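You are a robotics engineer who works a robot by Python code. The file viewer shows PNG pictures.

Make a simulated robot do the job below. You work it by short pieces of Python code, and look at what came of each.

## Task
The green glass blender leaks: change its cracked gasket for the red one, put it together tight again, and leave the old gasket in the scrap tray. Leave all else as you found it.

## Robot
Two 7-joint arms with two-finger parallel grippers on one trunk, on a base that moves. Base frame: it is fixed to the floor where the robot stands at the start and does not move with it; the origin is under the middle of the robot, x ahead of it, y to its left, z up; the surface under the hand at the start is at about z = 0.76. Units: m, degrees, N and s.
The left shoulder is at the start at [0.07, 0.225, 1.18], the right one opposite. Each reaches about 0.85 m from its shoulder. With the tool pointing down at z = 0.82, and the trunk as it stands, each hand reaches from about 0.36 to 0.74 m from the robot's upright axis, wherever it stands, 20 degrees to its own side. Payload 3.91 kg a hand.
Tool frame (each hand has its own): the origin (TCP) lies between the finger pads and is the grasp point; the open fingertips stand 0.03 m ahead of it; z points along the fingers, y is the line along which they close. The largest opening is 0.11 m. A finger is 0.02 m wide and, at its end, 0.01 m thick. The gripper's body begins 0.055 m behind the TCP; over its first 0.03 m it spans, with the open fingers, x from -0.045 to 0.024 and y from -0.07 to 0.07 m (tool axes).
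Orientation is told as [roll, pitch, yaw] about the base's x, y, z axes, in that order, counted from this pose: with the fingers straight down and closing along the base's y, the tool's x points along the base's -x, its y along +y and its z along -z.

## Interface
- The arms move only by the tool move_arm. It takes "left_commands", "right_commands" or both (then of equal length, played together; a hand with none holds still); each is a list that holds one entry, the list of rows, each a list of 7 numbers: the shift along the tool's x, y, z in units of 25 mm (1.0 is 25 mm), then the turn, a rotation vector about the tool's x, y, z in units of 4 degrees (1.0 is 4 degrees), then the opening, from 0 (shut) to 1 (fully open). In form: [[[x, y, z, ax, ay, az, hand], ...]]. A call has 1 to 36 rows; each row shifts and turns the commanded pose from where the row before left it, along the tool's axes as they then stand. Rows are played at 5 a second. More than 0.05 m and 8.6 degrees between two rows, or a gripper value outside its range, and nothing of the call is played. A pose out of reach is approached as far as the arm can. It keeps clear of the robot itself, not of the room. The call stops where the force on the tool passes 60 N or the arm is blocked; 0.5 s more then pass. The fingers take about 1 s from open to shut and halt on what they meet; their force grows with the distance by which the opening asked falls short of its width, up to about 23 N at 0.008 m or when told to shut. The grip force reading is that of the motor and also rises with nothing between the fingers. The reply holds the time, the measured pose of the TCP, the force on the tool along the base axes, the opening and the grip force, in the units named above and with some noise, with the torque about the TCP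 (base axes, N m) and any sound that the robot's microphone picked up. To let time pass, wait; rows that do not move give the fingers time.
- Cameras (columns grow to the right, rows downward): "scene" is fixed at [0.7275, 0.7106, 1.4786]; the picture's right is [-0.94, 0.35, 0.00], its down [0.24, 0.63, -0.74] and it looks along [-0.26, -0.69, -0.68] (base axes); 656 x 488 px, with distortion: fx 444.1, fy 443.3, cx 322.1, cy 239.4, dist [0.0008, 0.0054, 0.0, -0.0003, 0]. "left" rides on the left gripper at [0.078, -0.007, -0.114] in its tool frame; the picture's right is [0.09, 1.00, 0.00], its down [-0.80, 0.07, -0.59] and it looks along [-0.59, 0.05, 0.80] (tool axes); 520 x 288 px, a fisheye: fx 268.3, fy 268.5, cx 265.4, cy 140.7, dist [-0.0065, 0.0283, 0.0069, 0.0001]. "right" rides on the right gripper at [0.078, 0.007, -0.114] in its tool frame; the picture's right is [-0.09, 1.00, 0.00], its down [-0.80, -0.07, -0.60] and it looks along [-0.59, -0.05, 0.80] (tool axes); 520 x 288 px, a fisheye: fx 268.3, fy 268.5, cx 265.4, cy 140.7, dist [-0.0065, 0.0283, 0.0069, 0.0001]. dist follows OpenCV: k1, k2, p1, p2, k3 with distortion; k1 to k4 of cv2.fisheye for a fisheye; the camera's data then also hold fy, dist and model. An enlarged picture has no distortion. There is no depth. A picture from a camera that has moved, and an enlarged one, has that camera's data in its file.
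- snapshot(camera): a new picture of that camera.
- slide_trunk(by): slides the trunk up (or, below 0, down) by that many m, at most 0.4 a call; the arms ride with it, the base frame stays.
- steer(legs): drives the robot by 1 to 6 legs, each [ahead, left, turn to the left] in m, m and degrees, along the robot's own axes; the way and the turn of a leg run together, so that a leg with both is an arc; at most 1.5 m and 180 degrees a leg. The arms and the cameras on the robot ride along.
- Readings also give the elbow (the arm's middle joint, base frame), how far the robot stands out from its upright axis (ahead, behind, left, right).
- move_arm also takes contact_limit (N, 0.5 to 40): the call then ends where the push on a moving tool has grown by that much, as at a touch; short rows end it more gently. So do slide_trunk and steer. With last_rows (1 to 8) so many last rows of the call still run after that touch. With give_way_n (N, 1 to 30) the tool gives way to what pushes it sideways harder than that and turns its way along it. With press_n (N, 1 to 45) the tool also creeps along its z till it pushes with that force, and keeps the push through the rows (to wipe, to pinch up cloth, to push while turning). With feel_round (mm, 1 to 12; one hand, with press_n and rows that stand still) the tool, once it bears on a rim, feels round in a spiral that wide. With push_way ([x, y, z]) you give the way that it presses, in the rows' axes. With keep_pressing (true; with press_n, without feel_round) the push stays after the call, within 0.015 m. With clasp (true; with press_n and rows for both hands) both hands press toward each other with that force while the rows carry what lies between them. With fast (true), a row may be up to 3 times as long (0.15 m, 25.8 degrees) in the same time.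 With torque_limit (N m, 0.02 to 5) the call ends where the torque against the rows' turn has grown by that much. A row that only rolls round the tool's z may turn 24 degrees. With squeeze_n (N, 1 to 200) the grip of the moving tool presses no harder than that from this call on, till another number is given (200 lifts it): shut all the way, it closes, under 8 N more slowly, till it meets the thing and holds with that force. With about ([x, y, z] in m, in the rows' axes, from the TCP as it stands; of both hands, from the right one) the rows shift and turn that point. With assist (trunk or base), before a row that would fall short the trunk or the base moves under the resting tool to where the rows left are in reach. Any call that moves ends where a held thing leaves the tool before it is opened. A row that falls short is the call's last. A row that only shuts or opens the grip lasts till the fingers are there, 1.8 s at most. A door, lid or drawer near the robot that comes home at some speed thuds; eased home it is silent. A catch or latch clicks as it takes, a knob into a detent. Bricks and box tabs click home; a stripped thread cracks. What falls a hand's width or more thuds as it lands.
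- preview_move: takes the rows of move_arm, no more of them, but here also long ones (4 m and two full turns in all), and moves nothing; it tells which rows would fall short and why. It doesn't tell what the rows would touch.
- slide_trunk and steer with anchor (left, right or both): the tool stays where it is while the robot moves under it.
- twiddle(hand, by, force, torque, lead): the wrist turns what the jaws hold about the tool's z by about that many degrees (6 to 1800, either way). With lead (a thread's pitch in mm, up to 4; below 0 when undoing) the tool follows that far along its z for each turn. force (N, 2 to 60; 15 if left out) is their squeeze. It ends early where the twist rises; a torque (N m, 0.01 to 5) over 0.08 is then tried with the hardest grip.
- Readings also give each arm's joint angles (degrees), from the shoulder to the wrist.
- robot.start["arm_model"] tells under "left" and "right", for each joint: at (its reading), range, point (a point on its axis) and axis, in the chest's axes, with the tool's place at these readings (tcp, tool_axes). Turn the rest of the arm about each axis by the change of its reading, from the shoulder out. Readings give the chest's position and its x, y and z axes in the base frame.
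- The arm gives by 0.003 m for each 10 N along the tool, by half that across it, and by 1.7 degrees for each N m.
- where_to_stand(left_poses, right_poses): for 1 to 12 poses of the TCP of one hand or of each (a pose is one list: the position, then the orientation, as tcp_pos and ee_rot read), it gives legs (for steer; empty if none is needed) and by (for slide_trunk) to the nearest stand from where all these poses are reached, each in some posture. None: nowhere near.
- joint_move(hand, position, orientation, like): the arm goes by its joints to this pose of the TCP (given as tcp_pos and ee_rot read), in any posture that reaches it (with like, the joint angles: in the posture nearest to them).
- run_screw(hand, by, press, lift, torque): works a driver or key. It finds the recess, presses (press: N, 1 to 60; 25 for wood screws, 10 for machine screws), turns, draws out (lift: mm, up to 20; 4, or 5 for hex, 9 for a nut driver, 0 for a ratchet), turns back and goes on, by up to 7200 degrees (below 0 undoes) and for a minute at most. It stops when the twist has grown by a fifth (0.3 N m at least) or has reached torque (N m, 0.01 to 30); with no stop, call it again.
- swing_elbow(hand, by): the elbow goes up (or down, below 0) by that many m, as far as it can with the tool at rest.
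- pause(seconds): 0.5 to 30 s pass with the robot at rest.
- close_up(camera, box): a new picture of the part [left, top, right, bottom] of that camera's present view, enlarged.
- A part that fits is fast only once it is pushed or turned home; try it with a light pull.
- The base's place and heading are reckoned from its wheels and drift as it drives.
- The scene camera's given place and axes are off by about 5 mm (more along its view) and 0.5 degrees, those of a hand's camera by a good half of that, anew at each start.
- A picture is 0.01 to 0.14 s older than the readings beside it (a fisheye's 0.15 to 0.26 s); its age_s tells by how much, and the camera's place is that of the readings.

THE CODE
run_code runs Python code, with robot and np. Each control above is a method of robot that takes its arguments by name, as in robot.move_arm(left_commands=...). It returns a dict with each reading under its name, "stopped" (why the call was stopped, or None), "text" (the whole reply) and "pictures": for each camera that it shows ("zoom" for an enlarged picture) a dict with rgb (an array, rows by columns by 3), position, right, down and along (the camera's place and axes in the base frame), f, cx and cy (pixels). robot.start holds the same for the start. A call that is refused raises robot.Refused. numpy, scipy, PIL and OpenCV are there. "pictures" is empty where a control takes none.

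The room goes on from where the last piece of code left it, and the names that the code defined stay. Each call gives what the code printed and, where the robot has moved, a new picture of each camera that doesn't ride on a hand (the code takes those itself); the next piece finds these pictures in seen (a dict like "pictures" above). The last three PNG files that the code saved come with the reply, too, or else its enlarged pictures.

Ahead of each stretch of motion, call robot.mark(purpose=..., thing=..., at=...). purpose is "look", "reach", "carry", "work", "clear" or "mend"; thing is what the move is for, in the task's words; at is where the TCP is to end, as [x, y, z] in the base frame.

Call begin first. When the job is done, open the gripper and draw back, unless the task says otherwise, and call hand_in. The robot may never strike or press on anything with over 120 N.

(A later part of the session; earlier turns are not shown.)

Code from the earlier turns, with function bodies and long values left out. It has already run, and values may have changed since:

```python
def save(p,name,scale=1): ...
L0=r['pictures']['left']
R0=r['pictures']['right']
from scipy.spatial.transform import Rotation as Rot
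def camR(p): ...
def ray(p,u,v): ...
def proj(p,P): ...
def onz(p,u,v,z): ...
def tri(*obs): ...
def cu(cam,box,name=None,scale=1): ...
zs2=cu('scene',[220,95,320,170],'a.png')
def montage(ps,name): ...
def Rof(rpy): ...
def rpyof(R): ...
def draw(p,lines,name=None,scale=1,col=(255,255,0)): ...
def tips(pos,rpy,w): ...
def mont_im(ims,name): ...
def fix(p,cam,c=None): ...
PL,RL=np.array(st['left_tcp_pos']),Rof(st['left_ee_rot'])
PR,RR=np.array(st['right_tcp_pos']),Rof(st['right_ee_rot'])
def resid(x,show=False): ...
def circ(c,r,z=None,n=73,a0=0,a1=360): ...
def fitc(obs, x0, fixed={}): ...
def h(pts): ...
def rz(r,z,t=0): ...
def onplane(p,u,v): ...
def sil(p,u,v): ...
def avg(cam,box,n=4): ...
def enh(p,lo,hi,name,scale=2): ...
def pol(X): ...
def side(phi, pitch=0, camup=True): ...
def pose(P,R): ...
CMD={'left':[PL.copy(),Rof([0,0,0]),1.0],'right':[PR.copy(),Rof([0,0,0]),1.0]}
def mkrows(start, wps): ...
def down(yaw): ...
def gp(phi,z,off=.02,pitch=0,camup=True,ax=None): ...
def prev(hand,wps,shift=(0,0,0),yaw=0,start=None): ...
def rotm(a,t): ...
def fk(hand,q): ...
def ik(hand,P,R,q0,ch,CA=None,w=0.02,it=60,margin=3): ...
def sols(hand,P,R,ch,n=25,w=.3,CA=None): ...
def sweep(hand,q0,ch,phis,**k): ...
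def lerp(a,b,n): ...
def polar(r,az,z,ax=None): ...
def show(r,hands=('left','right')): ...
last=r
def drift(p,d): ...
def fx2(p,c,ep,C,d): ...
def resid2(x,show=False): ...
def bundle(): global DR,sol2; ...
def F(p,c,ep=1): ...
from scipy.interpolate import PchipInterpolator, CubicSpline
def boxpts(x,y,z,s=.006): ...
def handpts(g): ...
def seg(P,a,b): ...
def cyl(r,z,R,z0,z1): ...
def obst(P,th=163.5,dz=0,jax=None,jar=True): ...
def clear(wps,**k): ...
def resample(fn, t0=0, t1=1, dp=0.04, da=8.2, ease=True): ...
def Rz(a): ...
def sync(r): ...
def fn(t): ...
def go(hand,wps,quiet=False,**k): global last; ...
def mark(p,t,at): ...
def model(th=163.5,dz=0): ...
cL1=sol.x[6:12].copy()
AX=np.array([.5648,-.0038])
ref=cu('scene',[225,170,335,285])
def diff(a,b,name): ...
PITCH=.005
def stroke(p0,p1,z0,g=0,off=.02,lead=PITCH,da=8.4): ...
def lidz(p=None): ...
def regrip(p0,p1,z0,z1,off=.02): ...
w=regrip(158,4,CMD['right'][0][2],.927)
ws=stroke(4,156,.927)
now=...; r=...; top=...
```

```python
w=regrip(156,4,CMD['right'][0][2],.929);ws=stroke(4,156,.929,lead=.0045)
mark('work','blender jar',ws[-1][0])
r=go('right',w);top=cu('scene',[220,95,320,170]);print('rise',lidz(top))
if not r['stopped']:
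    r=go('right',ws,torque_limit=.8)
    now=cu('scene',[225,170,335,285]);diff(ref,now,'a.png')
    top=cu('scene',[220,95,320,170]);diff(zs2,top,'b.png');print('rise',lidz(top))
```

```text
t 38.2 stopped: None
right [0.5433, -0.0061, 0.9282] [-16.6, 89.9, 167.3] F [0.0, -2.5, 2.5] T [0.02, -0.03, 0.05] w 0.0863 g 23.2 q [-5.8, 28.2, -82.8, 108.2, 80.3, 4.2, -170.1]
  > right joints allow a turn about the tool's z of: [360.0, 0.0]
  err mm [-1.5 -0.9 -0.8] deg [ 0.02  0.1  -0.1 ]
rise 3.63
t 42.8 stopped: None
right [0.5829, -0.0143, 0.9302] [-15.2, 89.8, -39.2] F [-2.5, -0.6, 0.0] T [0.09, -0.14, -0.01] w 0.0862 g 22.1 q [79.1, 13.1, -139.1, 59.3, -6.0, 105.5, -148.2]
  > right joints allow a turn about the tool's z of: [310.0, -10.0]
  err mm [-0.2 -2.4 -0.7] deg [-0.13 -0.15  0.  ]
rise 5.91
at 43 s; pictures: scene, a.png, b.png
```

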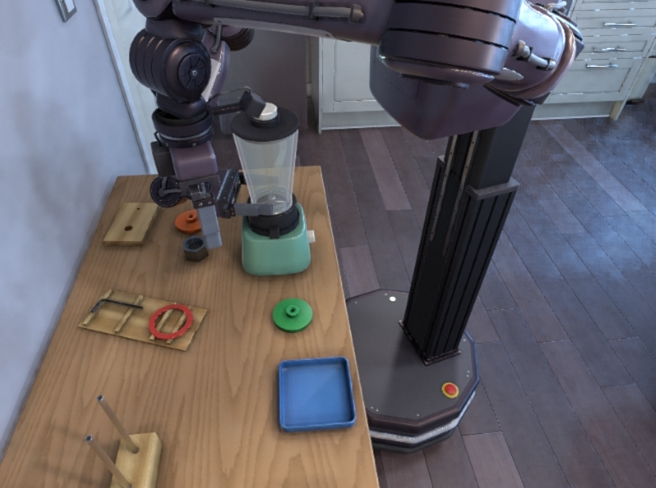

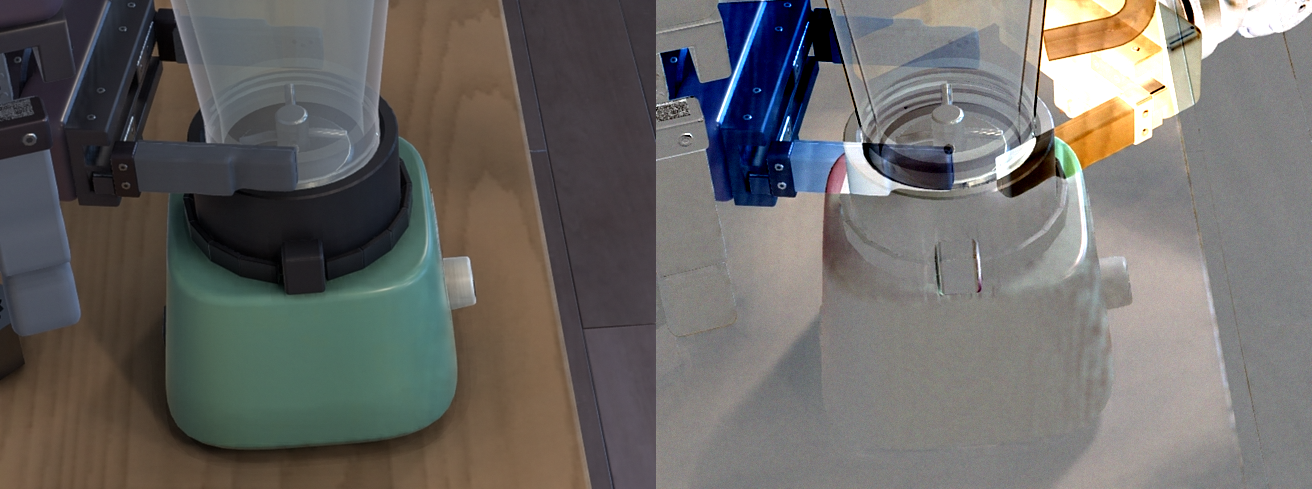

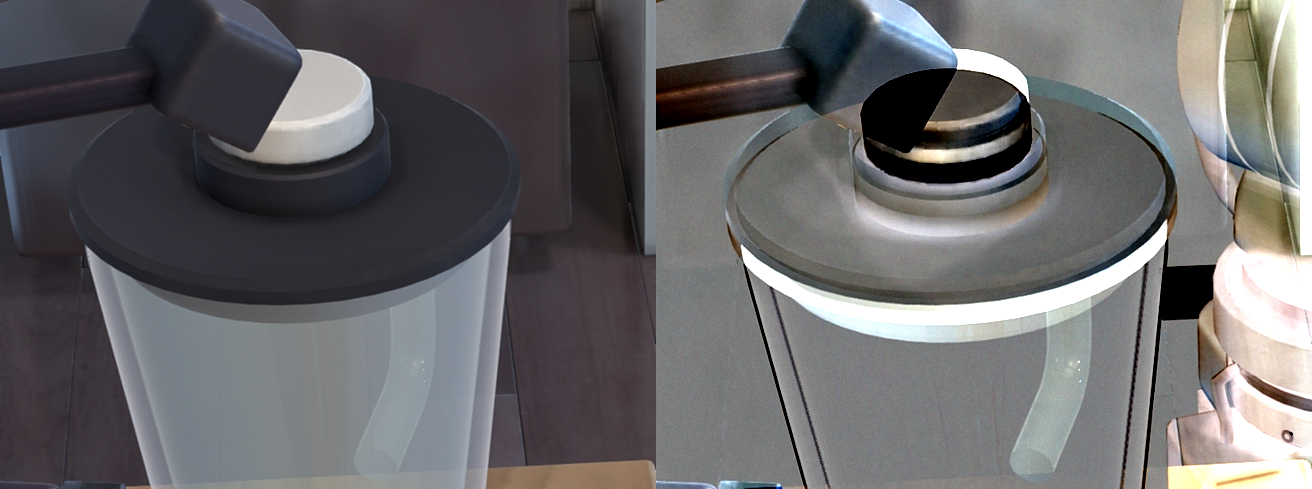

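```python
w=regrip(156,4,CMD['right'][0][2],.931);ws=stroke(4,156,.931,lead=.0045)
mark('work','blender jar',ws[-1][0])
r=go('right',w);top=cu('scene',[220,95,320,170]);print('rise',lidz(top))
if not r['stopped']:
    r=go('right',ws,torque_limit=.8)
    now=cu('scene',[225,170,335,285]);diff(ref,now,'a.png')
    top=cu('scene',[220,95,320,170]);diff(zs2,top,'b.png');print('rise',lidz(top))
```

```text
t 49.0 stopped: None
right [0.5431, -0.0048, 0.9294] [50.6, 89.9, -125.6] F [2.1, -2.4, 2.4] T [0.0, 0.02, 0.0] w 0.087 g 23.0 q [-5.4, 28.1, -83.4, 108.5, 80.9, 3.9, -170.5]
  > right joints allow a turn about the tool's z of: [360.0, 0.0]
  err mm [-1.7  0.4 -1.6] deg [-0.08  0.06 -0.2 ]
rise 5.78
t 53.3 stopped: None
right [0.5821, -0.013, 0.9328] [-84.5, 89.9, -108.7] F [-1.4, -1.9, -4.1] T [0.07, -0.13, 0.0] w 0.0868 g 22.6 q [79.0, 13.1, -139.0, 59.3, -6.1, 105.6, -148.1]
  > right joints allow a turn about the tool's z of: [310.0, -10.0]
  err mm [-1.  -1.1 -0.1] deg [-0.09  0.03 -0.2 ]
rise 7.19
at 53 s; pictures: scene, a.png, b.png
```

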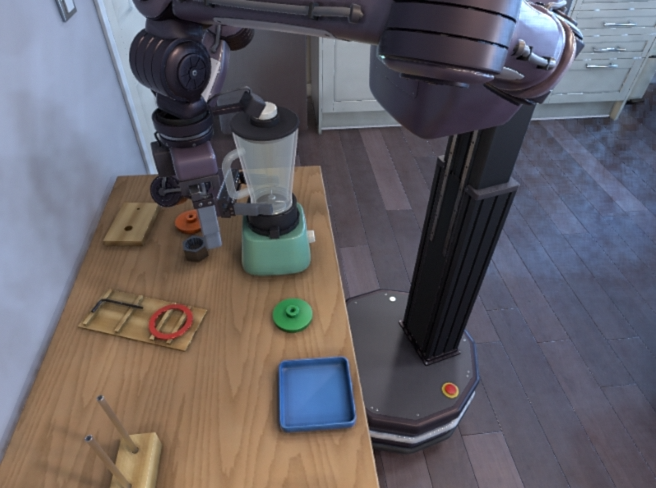

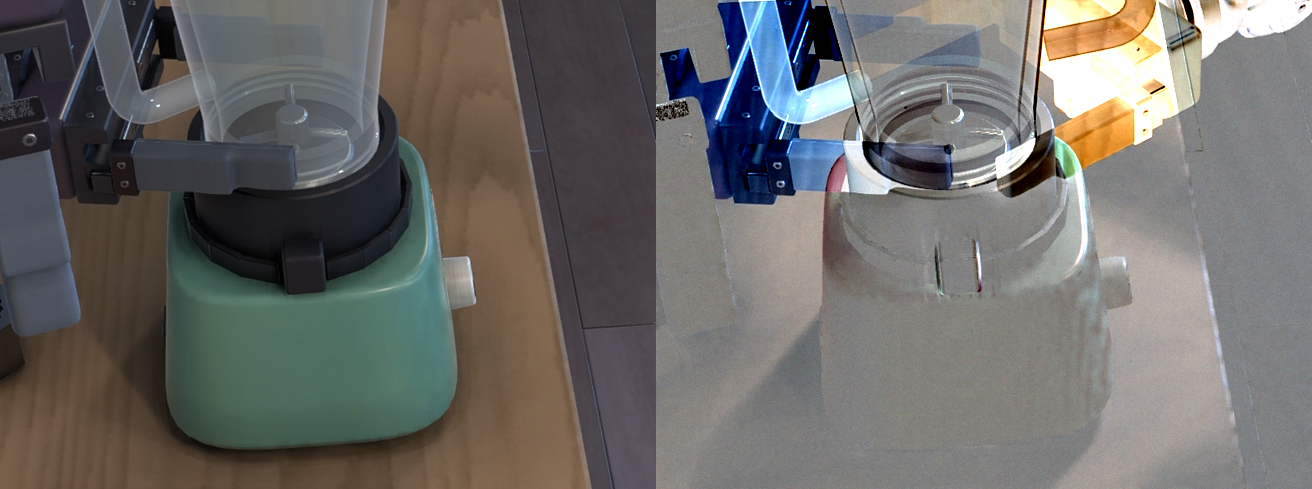

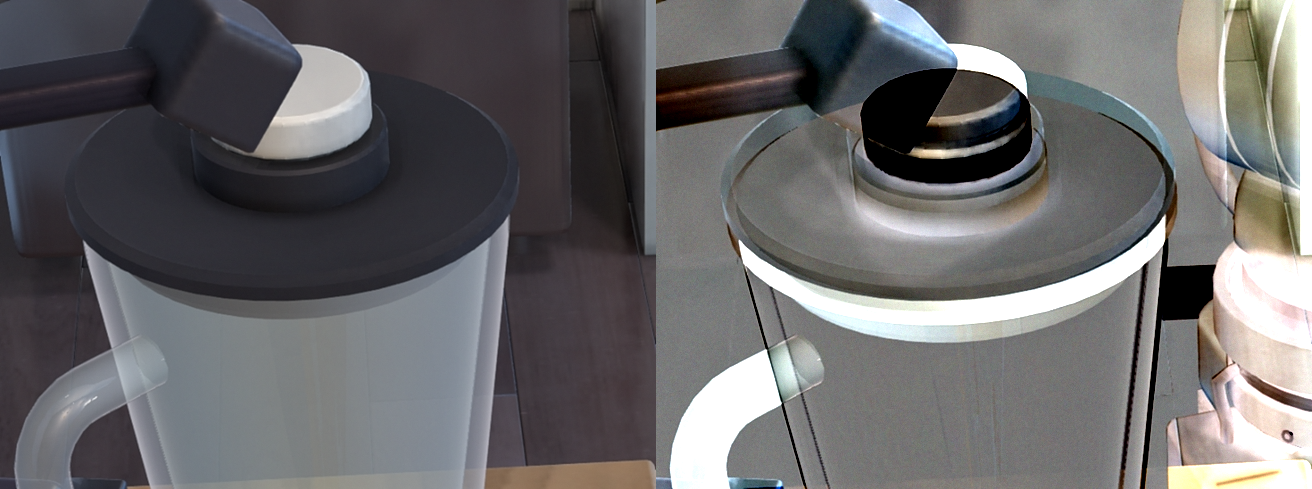

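```python
def onaz(p,u,v,r):
    o,d=ray(p,u,v);s=np.roots([d[:2]@d[:2],2*d[:2]@(o[:2]-AX),(o[:2]-AX)@(o[:2]-AX)-r*r]).min();X=o+d*s
    return round(float(np.degrees(np.arctan2(*(X[:2]-AX)[::-1]))),1),round(X[2],4)
print('handle root',onaz(F(top,'scene'),150,362,.0565))
TH=35.;PH=133.;ZH=.9995
key=np.array([[156,.933,.02],[146,.935,.048],[137,.945,.072],[PH,.968,.08],[PH,.992,.073],[PH,ZH,.05],[PH,ZH,.015]])
sp=PchipInterpolator(np.linspace(0,1,len(key)),key)
w=[(*gp(156,.933),1)]+resample(lambda t:(*gp(*sp(t)),1),dp=.016,da=6)
print(len(w),prev('right',w)['text'],clear(w,th=TH,dz=.007))
```

```text
handle root (27.3, np.float64(1.0615))
13 every row is in reach {('fing', 'collar'): (0.0094, 0), ('fing', 'jar'): (0.0027, 11), ('fing', 'handle'): (0.0071, 12), ('body', 'collar'): (0.0111, 0), ('body', 'base'): (0.02, 0), ('body', 'jar'): (0.0162, 12)}
at 53 s; pictures: scene
```

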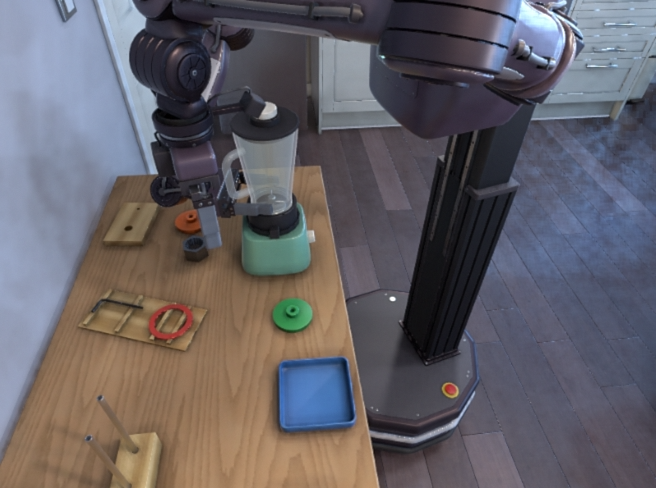

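```python
hz=cu('scene',[205,110,325,230])
draw(F(hz,'scene'),[model(a,.0072)[2] for a in (28,36)],'a.png',2)
R4=robot.snapshot(camera='right')['pictures']['right'];draw(F(R4,'right'),model(28,.0072)+[model(36,.0072)[2]],'b.png',2)
```

```text
at 53 s; pictures: a.png, b.png
```

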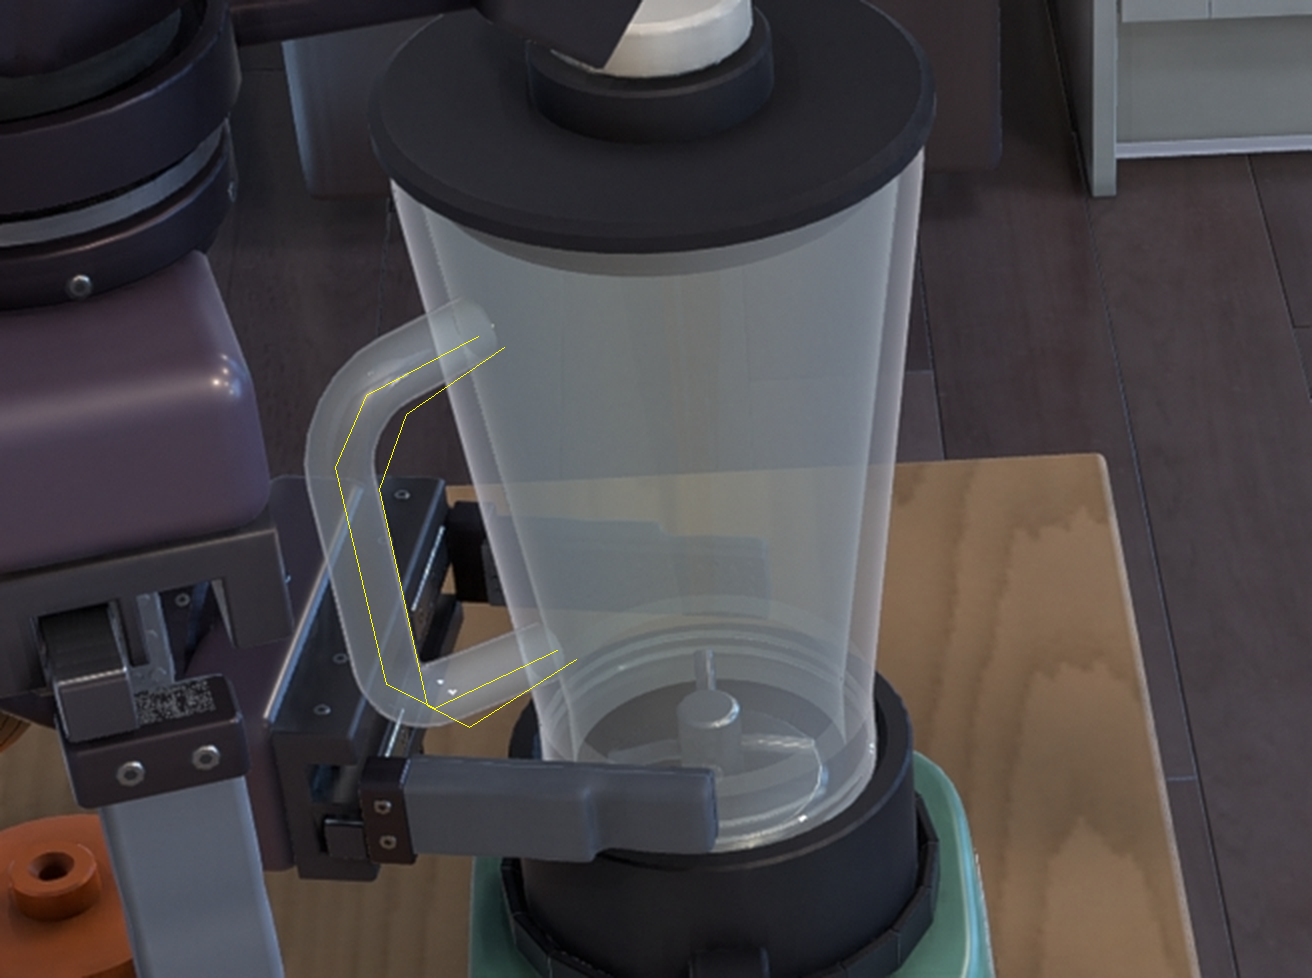

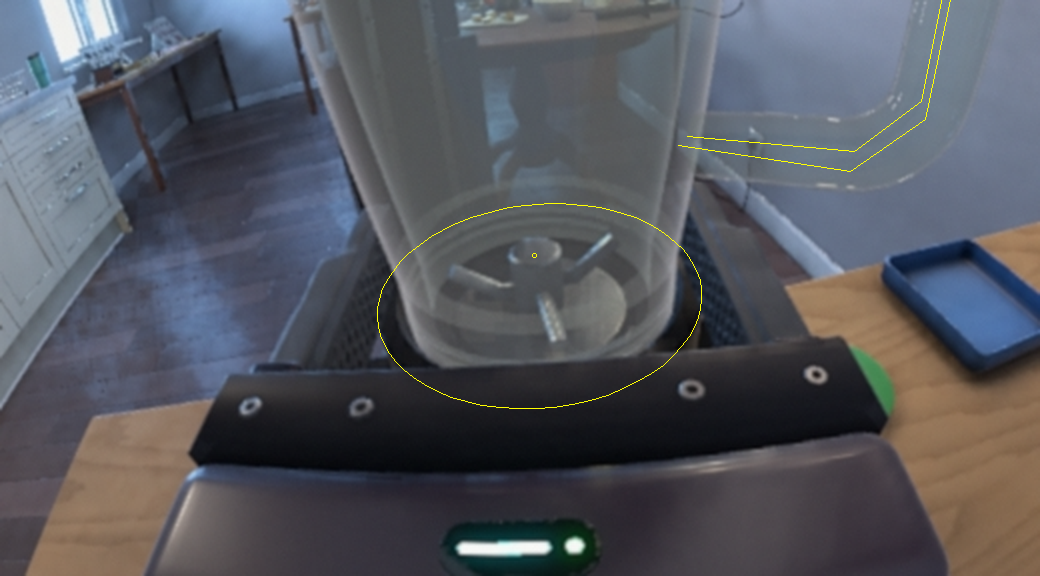

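```python
TH=27.;PH=128.;ZH=1.0
key=np.array([[156,.933,.02],[144,.935,.048],[133,.945,.074],[PH,.968,.082],[PH,.992,.074],[PH,ZH,.05],[PH,ZH,.015]])
sp=PchipInterpolator(np.linspace(0,1,len(key)),key)
w=[(*gp(156,.933),1)]+resample(lambda t:(*gp(*sp(t)),1),dp=.015,da=6)
c=clear(w,th=TH,dz=.007);print(len(w),c)
assert min(v[0] for v in c.values())>.002
mark('reach','blender jar',w[-1][0])
r=go('right',w)
top=cu('scene',[220,95,320,170]);diff(zs2,top,'b.png');print('rise',lidz(top))
R5=robot.snapshot(camera='right')['pictures']['right'];draw(F(R5,'right'),model(27,.0072)+[circ(AX,.0518,ZH+.01)],'a.png',2)
```

```text
14 {('fing', 'collar'): (0.0094, 0), ('fing', 'jar'): (0.0026, 12), ('fing', 'handle'): (0.0076, 13), ('body', 'collar'): (0.0111, 0), ('body', 'base'): (0.02, 0), ('body', 'handle'): (0.0185, 0), ('body', 'jar'): (0.0161, 13)}
t 57.8 stopped: None
right [0.5721, -0.0163, 0.9985] [64.9, 89.8, 12.8] F [0.1, -0.2, -0.1] T [0.01, -0.01, 0.0] w 0.1099 g 0.1 q [79.5, 44.3, -119.2, 90.1, -10.0, 79.3, -137.4]
  > right joints allow a turn about the tool's z of: [360.0, -90.0]
  err mm [-1.9 -0.7 -1.5] deg [ 0.04 -0.19 -0.1 ]
rise 7.4
at 58 s; pictures: scene, b.png, a.png
```

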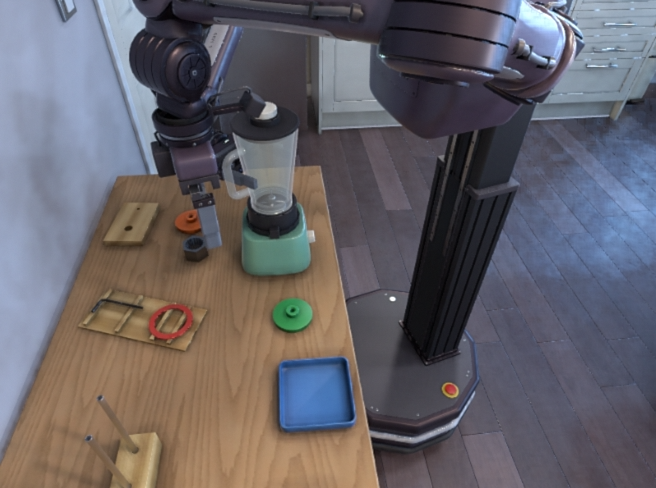

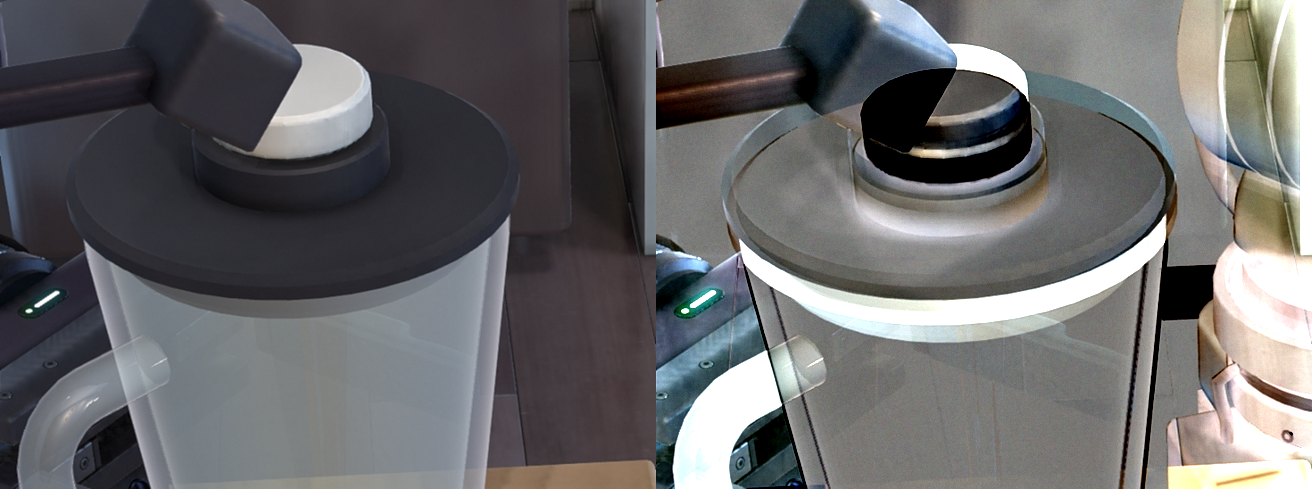

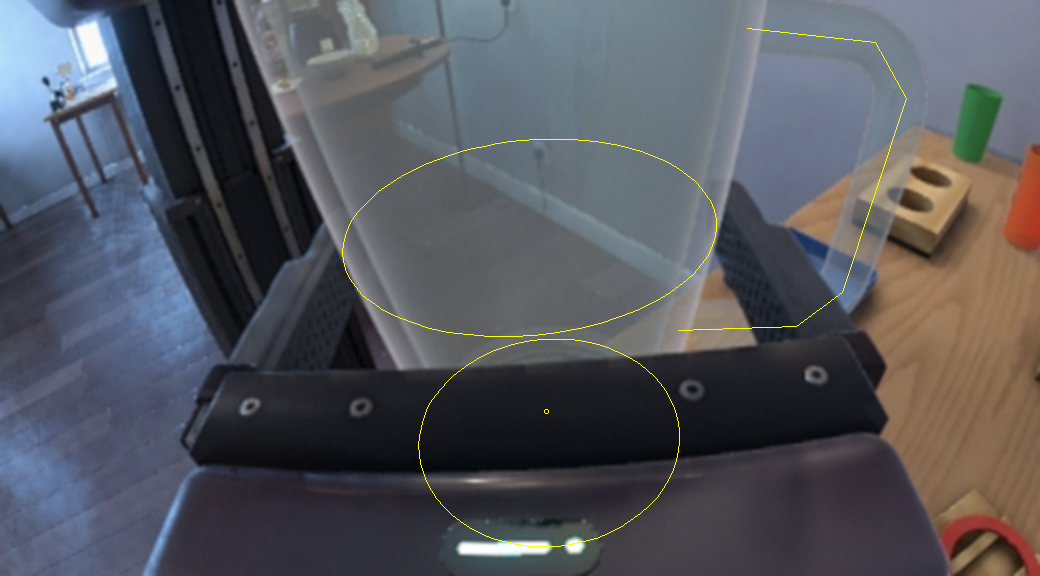

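```python
ref2=cu('scene',[225,170,335,285]);top_rest=top
mark('carry','blender jar',gp(PH,ZH+.045,.015)[0])
r=go('right',[(*gp(PH,ZH,.015),0)]);grip_r=r
r=go('right',[(*gp(PH,ZH+z,.015),0) for z in(.002,.005,.008,.009)])
now=cu('scene',[225,170,335,285]);diff(ref2,now,'a.png')
top=cu('scene',[220,95,320,170]);diff(top_rest,top,'b.png');print('rise',lidz(top))
```

```text
t 59.0 stopped: None
right [0.5721, -0.0147, 1.0007] [126.8, 89.7, 74.6] F [-2.9, 1.1, 1.8] T [-0.02, 0.01, 0.0] w 0.1018 g 22.9 q [79.2, 44.3, -119.0, 90.0, -9.9, 79.5, -137.3]
  > right joints allow a turn about the tool's z of: [360.0, -90.0]
  err mm [-1.9  0.9  0.7] deg [ 0.29 -0.08 -0.2 ]
t 61.0 stopped: None
right [0.573, -0.0151, 1.0088] [14.4, 89.9, -37.8] F [-0.3, -0.2, -11.1] T [-0.14, -0.05, -0.03] w 0.1018 g 22.9 q [80.4, 45.4, -118.7, 91.8, -10.5, 78.9, -136.5]
  > right joints allow a turn about the tool's z of: [360.0, -90.0]
  err mm [-1.   0.5 -0.2] deg [-0.06 -0.08 -0.2 ]
rise 17.0
at 61 s; pictures: scene, a.png, b.png
```

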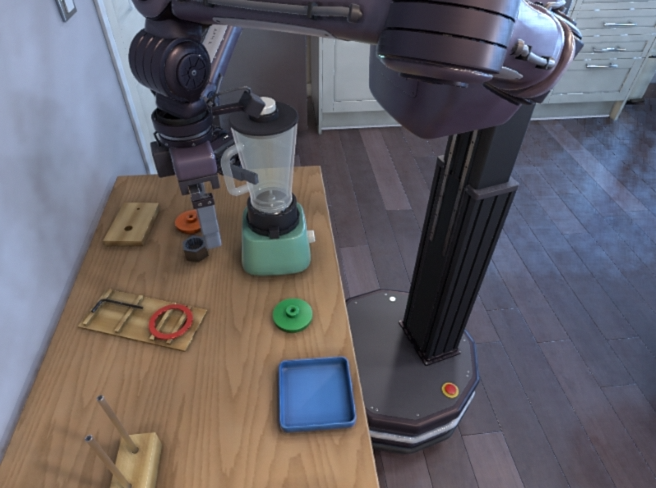

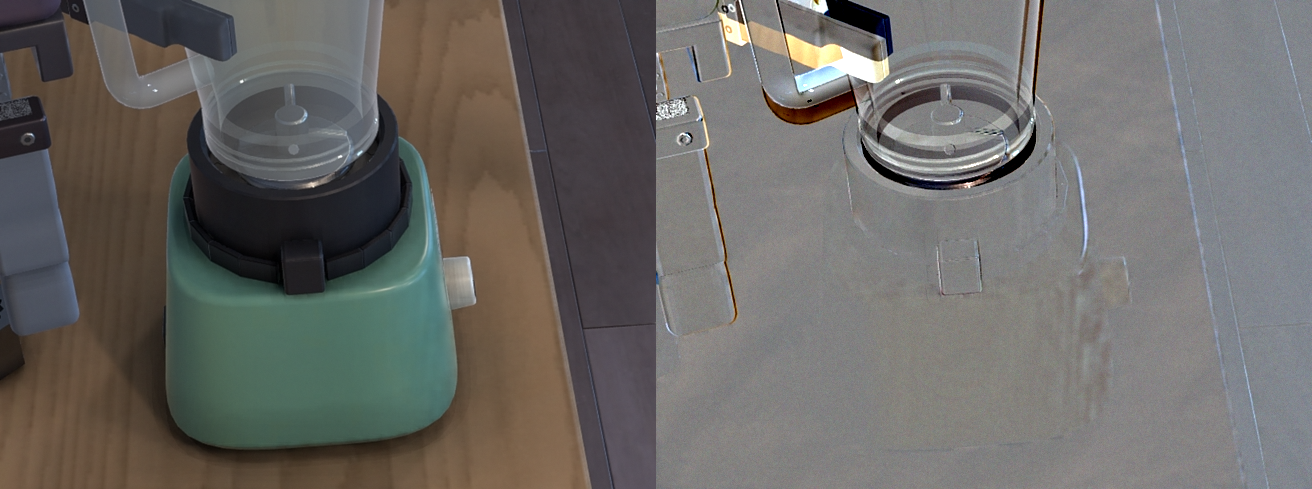

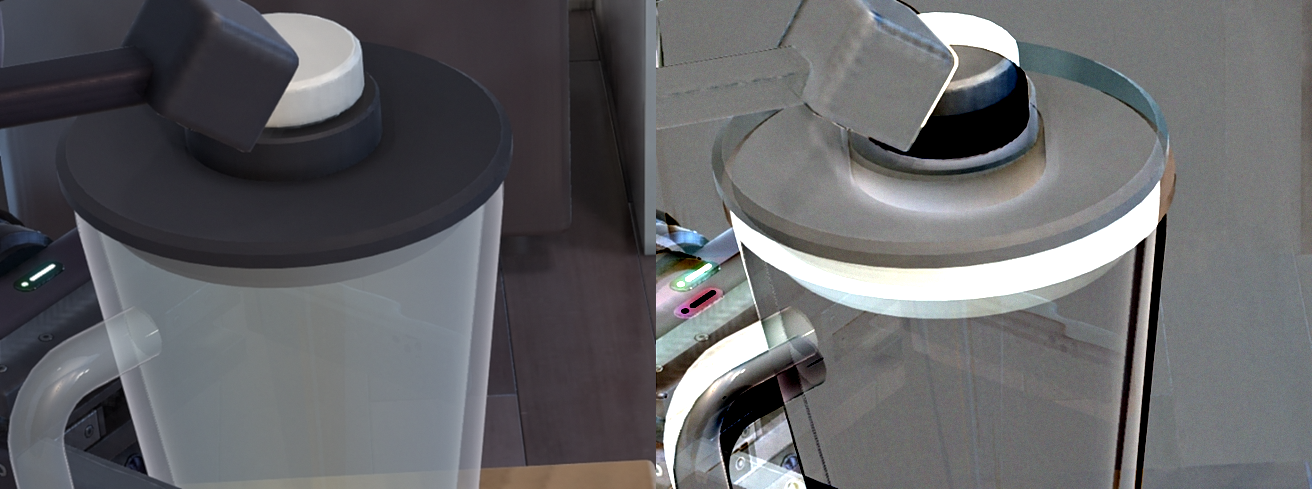

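```python
def go2(wl,wr,**k):
    global last
    n=max(len(wl),len(wr));wl=wl+[wl[-1]]*(n-len(wl));wr=wr+[wr[-1]]*(n-len(wr))
    r=robot.move_arm(left_commands=[mkrows(CMD['left'],wl)],right_commands=[mkrows(CMD['right'],wr)],**k);last=r;show(r)
    for h_,w_ in(('left',wl),('right',wr)):
        P,R=np.array(r[h_+'_tcp_pos']),Rof(r[h_+'_ee_rot']);CMD[h_]=[np.array(w_[-1][0],float),w_[-1][1],w_[-1][2]]
        print(' ',h_,'err mm',((P-CMD[h_][0])*1000).round(1),'deg',np.degrees(Rot.from_matrix(R@CMD[h_][1].T).as_rotvec()).round(2))
        if r['stopped']: CMD[h_]=[P,R,w_[-1][2]]
    return r
def smooth(n): 
    t=np.arange(1,n+1)/n;return t*t*(3-2*t)
JP=np.array([.555,-.215])
keyJ=np.array([[*AX,PH,ZH+.009],[*AX,PH,ZH+.034],[AX[0],AX[1]-.03,PH-3,ZH+.05],[.56,-.12,113,ZH+.05],[*JP,100,ZH+.035]])
spJ=PchipInterpolator([0,.2,.38,.68,1],keyJ)
def jarfn(t):
    k=spJ(t);return (*gp(k[2],k[3],.015,ax=k[:2]),0)
tj=smooth(17);wr=[jarfn(t) for t in tj]
YB=-105.7
sync0=np.array(last['left_tcp_pos']);CMD['left']=[sync0,Rof(last['left_ee_rot']),1.]
keyL=np.array([[*sync0,0,1],[.68,.19,1.09,-35,.8],[.62,.11,1.045,-78,.55],[.572,.012,1.0,-102,.38],[AX[0],AX[1],.975,YB,.36]])
spL=PchipInterpolator([0,.3,.6,.87,1],keyL)
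wl=[(spL(t)[:3],down(spL(t)[3]),spL(t)[4]) for t in smooth(22)]
tj2=list(tj)+[1]*5
print(clear(wl,th=[spJ(t)[2]-101 for t in tj2],dz=[spJ(t)[3]-ZH+.0074 for t in tj2],jax=[spJ(t)[:2] for t in tj2]))
def lim(hand,w):
    a=np.array(mkrows(CMD[hand],w));return (np.linalg.norm(a[:,:3],axis=1).max()*.025).round(4),(np.linalg.norm(a[:,3:6],axis=1).max()*4).round(2)
print(lim('left',wl),lim('right',wr))
print(robot.preview_move(left_commands=[mkrows(CMD['left'],wl)],right_commands=[mkrows(CMD['right'],wr+[wr[-1]]*5)])['text'])
w=wl[1::3]+[(np.array(P),down(y),.5) for P,y in [([.565,-.004,.945],YB),([.565,-.004,1.0],YB),([.62,.08,1.0],YB),([.69,.12,.81],YB),([.61,.37,.86],YB),([.61,.37,.80],YB),([.814,.124,.86],-124.7),([.814,.124,.80],-124.7)]]
print(prev('left',w)['text'])
```

```text
{}
(np.float64(0.0314), np.float64(10.43)) (np.float64(0.0278), np.float64(3.94))
every row is in reach
every row is in reach
at 61 s; pictures: scene
```

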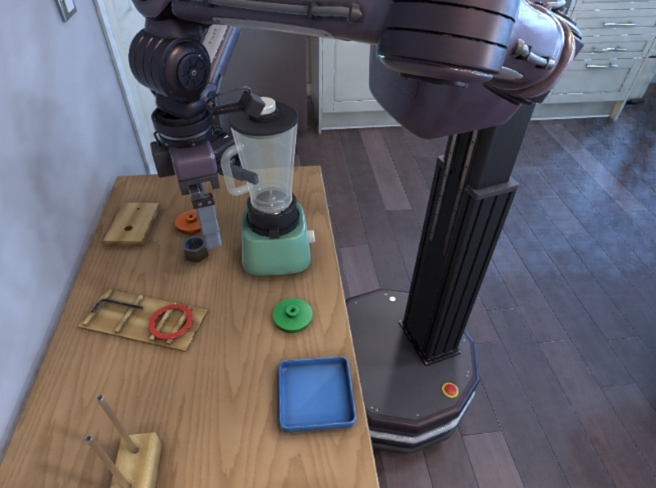

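```python
tj=smooth(19);wr=[jarfn(t) for t in tj]
wl=[(spL(t)[:3],down(spL(t)[3]),spL(t)[4]) for t in smooth(28)]
tj2=list(tj)+[1]*9
print(clear(wl,th=[spJ(t)[2]-101 for t in tj2],dz=[spJ(t)[3]-ZH+.0074 for t in tj2],jax=[spJ(t)[:2] for t in tj2]),lim('left',wl))
mark('carry','blender jar',wr[-1][0])
r=go2(wl,wr)
L2=robot.snapshot(camera='left')['pictures']['left'];draw(F(L2,'left'),[circ(AX,.0518,.913),np.array([[*AX,.9235]])]+tips(r['left_tcp_pos'],r['left_ee_rot'],r['left_gripper_width']),'a.png',2)
m1=avg('scene',[235,180,315,240]);enh(m1,0,170,'b.png')
```

```text
{} (np.float64(0.025), np.float64(8.24))
t 67.7 stopped: None
left [0.563, -0.0027, 0.9754] [-0.1, 0.0, -105.8] F [0.7, 0.2, -1.3] T [0.0, -0.02, -0.01] w 0.0388 g 0.0 q [114.8, -2.3, -119.2, 107.1, -54.4, 15.3, 92.2]
right [0.5573, -0.2291, 1.0323] [47.2, 89.9, -32.8] F [0.2, 0.5, -11.5] T [-0.16, 0.07, -0.01] w 0.1018 g 23.0 q [96.6, 83.9, -132.9, 98.5, -21.8, 84.6, -148.2]
  > left joints allow a turn about the tool's z of: [130.0, -90.0]
  > right joints allow a turn about the tool's z of: [360.0, -30.0]
  left err mm [-1.8  1.1  0.4] deg [ 0.03  0.1  -0.1 ]
  right err mm [-0.3  0.7 -2.7] deg [-0.05 -0.08  0.  ]
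at 68 s; pictures: scene, a.png, b.png
```

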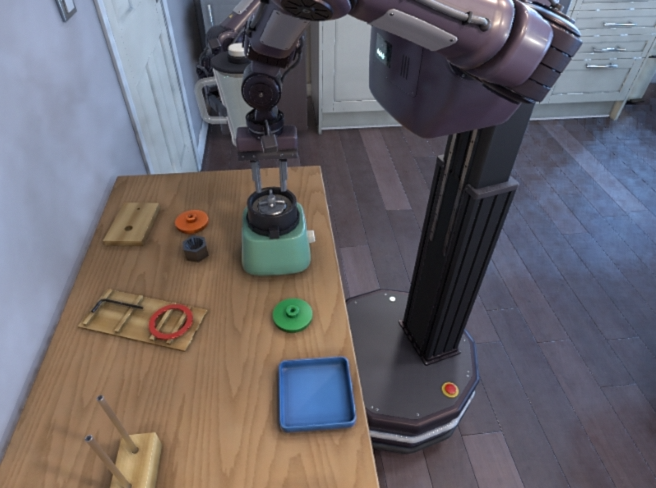

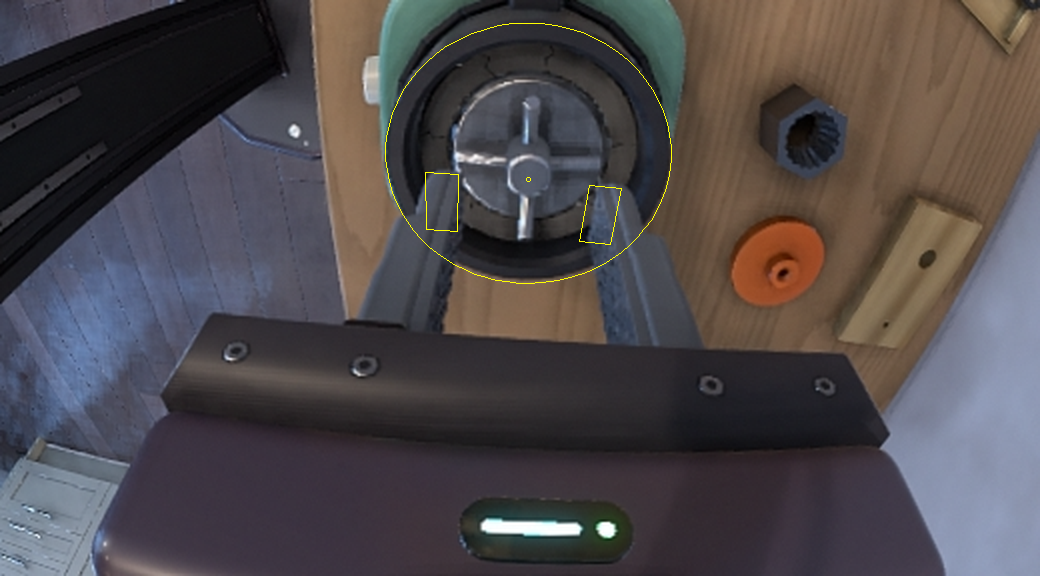

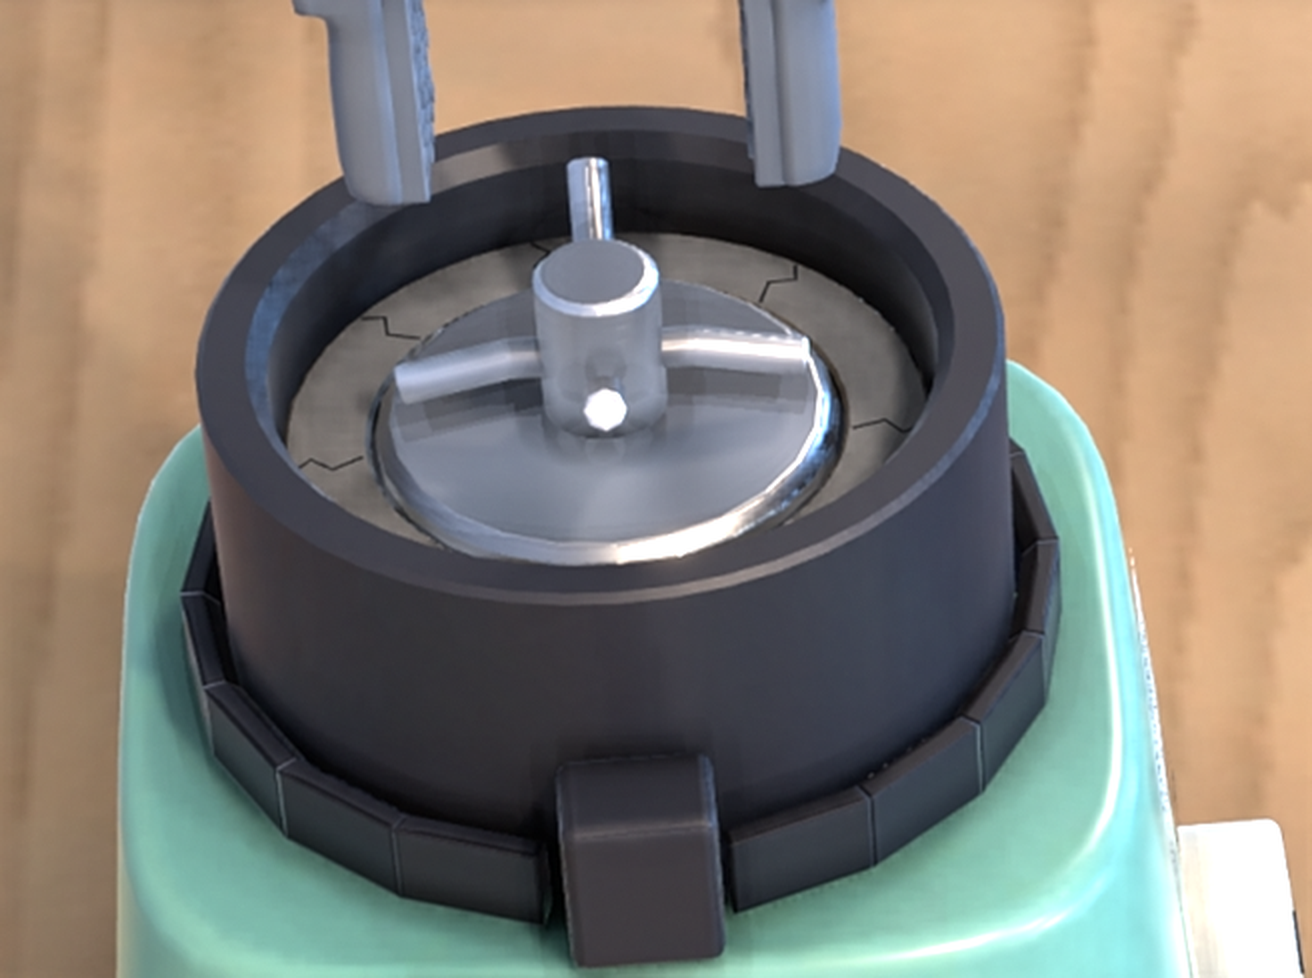

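```python
st4=last
m2=avg('left',[185,0,345,150]);enh(m2,0,190,'a.png')
M1,M2=F(m1,'scene'),F(m2,'left')
print('hub scene',onz(M1,595/2,272/2,.9235))
print('collar scene',fitc([(M1,h([(197,360),(230,270),(330,185),(620,104),(850,148),(960,230),(1004,330),(950,470),(800,565),(600,604),(400,575),(250,480)]))],[.565,-.004,.913,.0518],{3:.0518}))
print('gask in',fitc([(M1,h([(367,440),(375,400),(400,358),(480,303),(700,283),(790,318),(846,400),(835,470),(790,522),(395,512)]))],[.565,-.004,.9,.0305],{3:.0305}))
print('gask out',fitc([(M1,h([(287,440),(300,385),(360,315),(450,258),(540,235),(680,234),(800,266),(890,330),(926,395)]))],[.565,-.004,.9,.0415],{3:.0415}))
```

```text
hub scene [ 0.564  -0.0063  0.9235]
collar scene (array([ 0.5637, -0.0062,  0.9118,  0.0518]), 0.00053)
gask in (array([0.5694, 0.0174, 0.918 , 0.0305]), 0.00025)
gask out (array([ 0.5637, -0.0097,  0.8963,  0.0415]), 0.00046)
at 68 s; pictures: a.png
```

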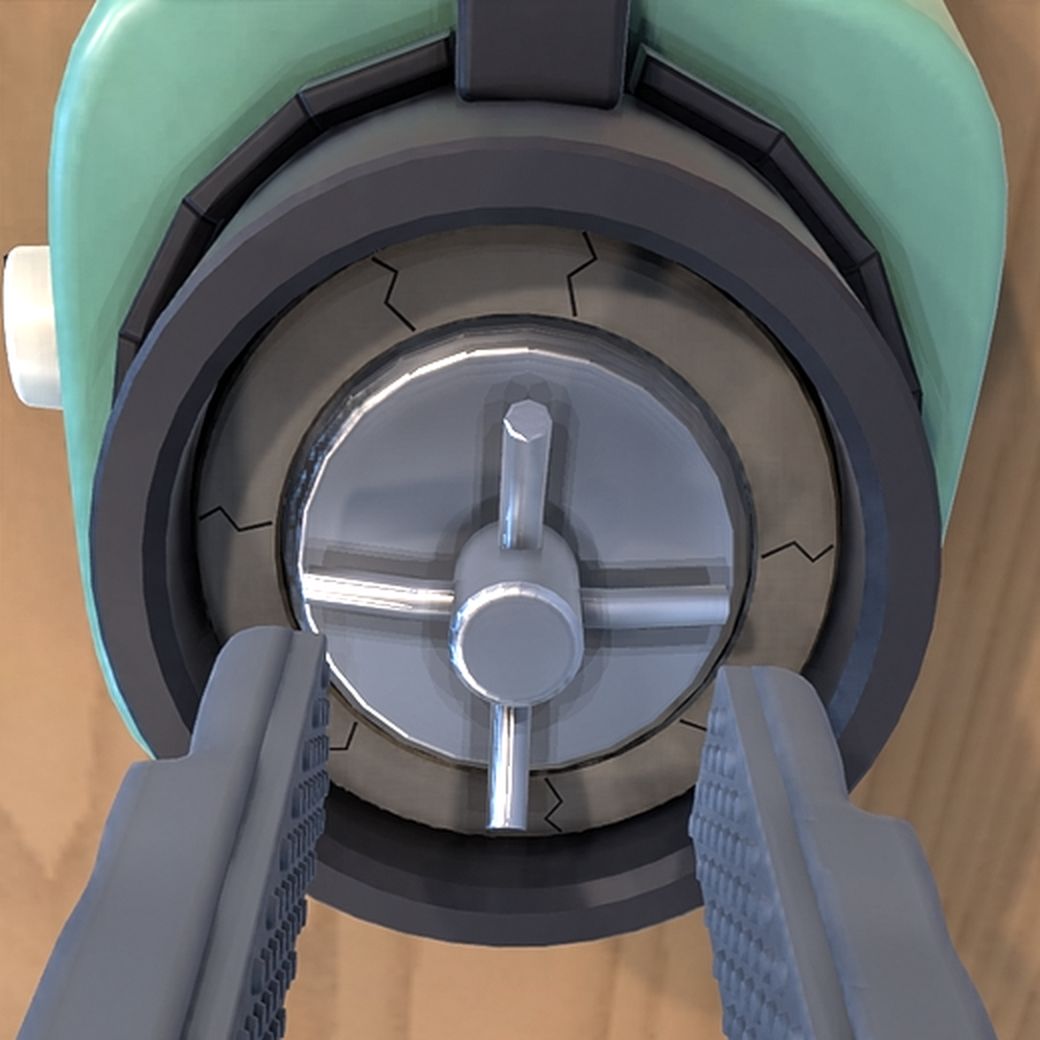

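```python
PL4,RL4=np.array(st4['left_tcp_pos']),Rof(st4['left_ee_rot']);w4=st4['left_gripper_width']
for nm,M2 in(('bundle',F(m2,'left')),('first',fix(m2,'left',cL1))):
    print(nm,'hub',tri((M1,595/2,272/2),(M2,513/2,645/2)),onz(M2,513/2,645/2,.9235))
    print('  crack',tri((M1,362/2,458/2),(M2,762/2,557/2)),tri((M1,853/2,428/2),(M2,271/2,523/2)),tri((M1,762/2,301/2),(M2,356/2,723/2)))
    print('  lowblade',tri((M1,806/2,352/2),(M2,302/2,588/2)),tri((M1,398/2,385/2),(M2,728/2,605/2)))
    print('  collar',fitc([(M2,h([(90,560),(115,400),(230,240),(380,160),(530,138),(700,175),(830,265),(920,410),(941,550),(915,680),(690,907),(540,945),(400,930),(150,755),(110,670)]))],[.565,-.004,.913,.0518],{3:.0518}))
    print('  collar in',fitc([(M2,h([(141,550),(175,400),(290,275),(530,207),(700,255),(830,370),(888,550),(860,690),(650,878),(520,897),(380,868),(185,725)]))],[.565,-.004,.913,.046],{2:.913}))
    print('  gask in',fitc([(M2,h([(276,540),(310,420),(400,345),(520,315),(640,345),(720,420),(754,540),(735,640),(640,745),(540,775),(420,760),(340,705)]))],[.565,-.004,.9,.0305],{2:.9}))
    print('  gask out',fitc([(M2,h([(197,540),(205,450),(840,540),(830,440),(810,660),(640,808),(530,835),(400,818),(215,635)]))],[.565,-.004,.9,.0415],{2:.9}))
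    print('  tips',proj(M2,[PL4+RL4@[x,s*w4/2,.03] for s in(-1,1) for x in(.01,-.01)])*2)
print(proj(M1,[PL4+RL4@[x,s*w4/2,.03] for s in(-1,1) for x in(.01,-.01)])*2)
```

```text
bundle hub (array([ 0.5653, -0.0005,  0.928 ]), [0.0, 0.0]) [ 0.5649 -0.0026  0.9235]
  crack (array([ 0.5966, -0.0064,  0.9019]), [0.0001, 0.0001]) (array([0.5357, 0.0093, 0.9018]), [0.0003, 0.0003]) (array([ 0.5393, -0.02  ,  0.9022]), [0.0004, 0.0004])
  lowblade (array([0.5397, 0.004 , 0.9115]), [0.0, 0.0]) (array([ 0.5908, -0.0077,  0.9114]), [0.0001, 0.0001])
  collar (array([ 0.5651, -0.0028,  0.9124,  0.0518]), 0.00021)
  collar in (array([ 0.5652, -0.0017,  0.913 ,  0.0448]), 0.00068)
  gask in (array([ 0.5651, -0.0029,  0.9   ,  0.0312]), 0.00023)
  gask out (array([ 0.5655, -0.0024,  0.9   ,  0.0415]), 0.00034)
  tips [[311.8248 637.0606]
 [309.511  805.7357]
 [690.5519 669.3638]
 [661.684  833.4805]]
first hub (array([ 0.5655, -0.    ,  0.9284]), [0.0, 0.0]) [ 0.565  -0.0022  0.9235]
  crack (array([ 0.5966, -0.0058,  0.9024]), [0.0001, 0.0001]) (array([0.5359, 0.0099, 0.9023]), [0.0002, 0.0002]) (array([ 0.5395, -0.0191,  0.9029]), [0.0003, 0.0003])
  lowblade (array([0.5399, 0.0046, 0.912 ]), [0.0, 0.0]) (array([ 0.5909, -0.0071,  0.9118]), [0.0001, 0.0001])
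  collar (array([ 0.5651, -0.0024,  0.9123,  0.0518]), 0.00025)
  collar in (array([ 0.5652, -0.0012,  0.913 ,  0.0447]), 0.00071)
  gask in (array([ 0.5651, -0.0023,  0.9   ,  0.0312]), 0.00023)
  gask out (array([ 0.5655, -0.0018,  0.9   ,  0.0415]), 0.00035)
  tips [[310.8427 638.8235]
 [308.9722 807.5972]
 [689.1108 670.9062]
 [660.9035 835.3524]]
[[754.7893 187.9895]
 [752.3394  93.1664]
 [441.9949 202.5637]
 [444.5304 107.253 ]]
at 68 s; pictures: none, as the robot has not moved
```

```python
MNT={'left':(RL.T@(L0['position']-PL),RL.T@camR(L0).T),'right':(RR.T@(R0['position']-PR),RR.T@camR(R0).T)}
def tcp_of(p,hand):
    t,Rm=MNT[hand];R=camR(p).T@Rm.T;return p['position']-R@t,R
print(tcp_of(m2,'left')[0])
HB=np.array([.5651,-.003])
mark('reach','blade unit',[*HB,.947])
r=go('left',[(np.array([*HB,z]),down(YB),g) for z,g in[(.968,.33),(.958,.3),(.951,.28),(.947,.27)]],contact_limit=4)
m3=cu('scene',[235,180,315,240],'a.png',2);m4=cu('left',[195,20,335,160],'b.png',2);print(tcp_of(m4,'left')[0])
```

```text
[ 0.5659 -0.0021  0.9751]
t 69.4 stopped: None
left [0.5639, -0.002, 0.9477] [0.1, 0.1, -105.7] F [-0.6, 0.4, 0.0] T [0.01, 0.01, -0.03] w 0.03 g 0.1 q [111.3, -3.8, -121.7, 105.2, -53.0, 12.1, 91.4]
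  > left joints allow a turn about the tool's z of: [110.0, -90.0]
  err mm [-1.2  1.   0.7] deg [ 0.07 -0.12 -0.  ]
[ 0.5676 -0.0019  0.9472]
at 69 s; pictures: scene, a.png, b.png
```

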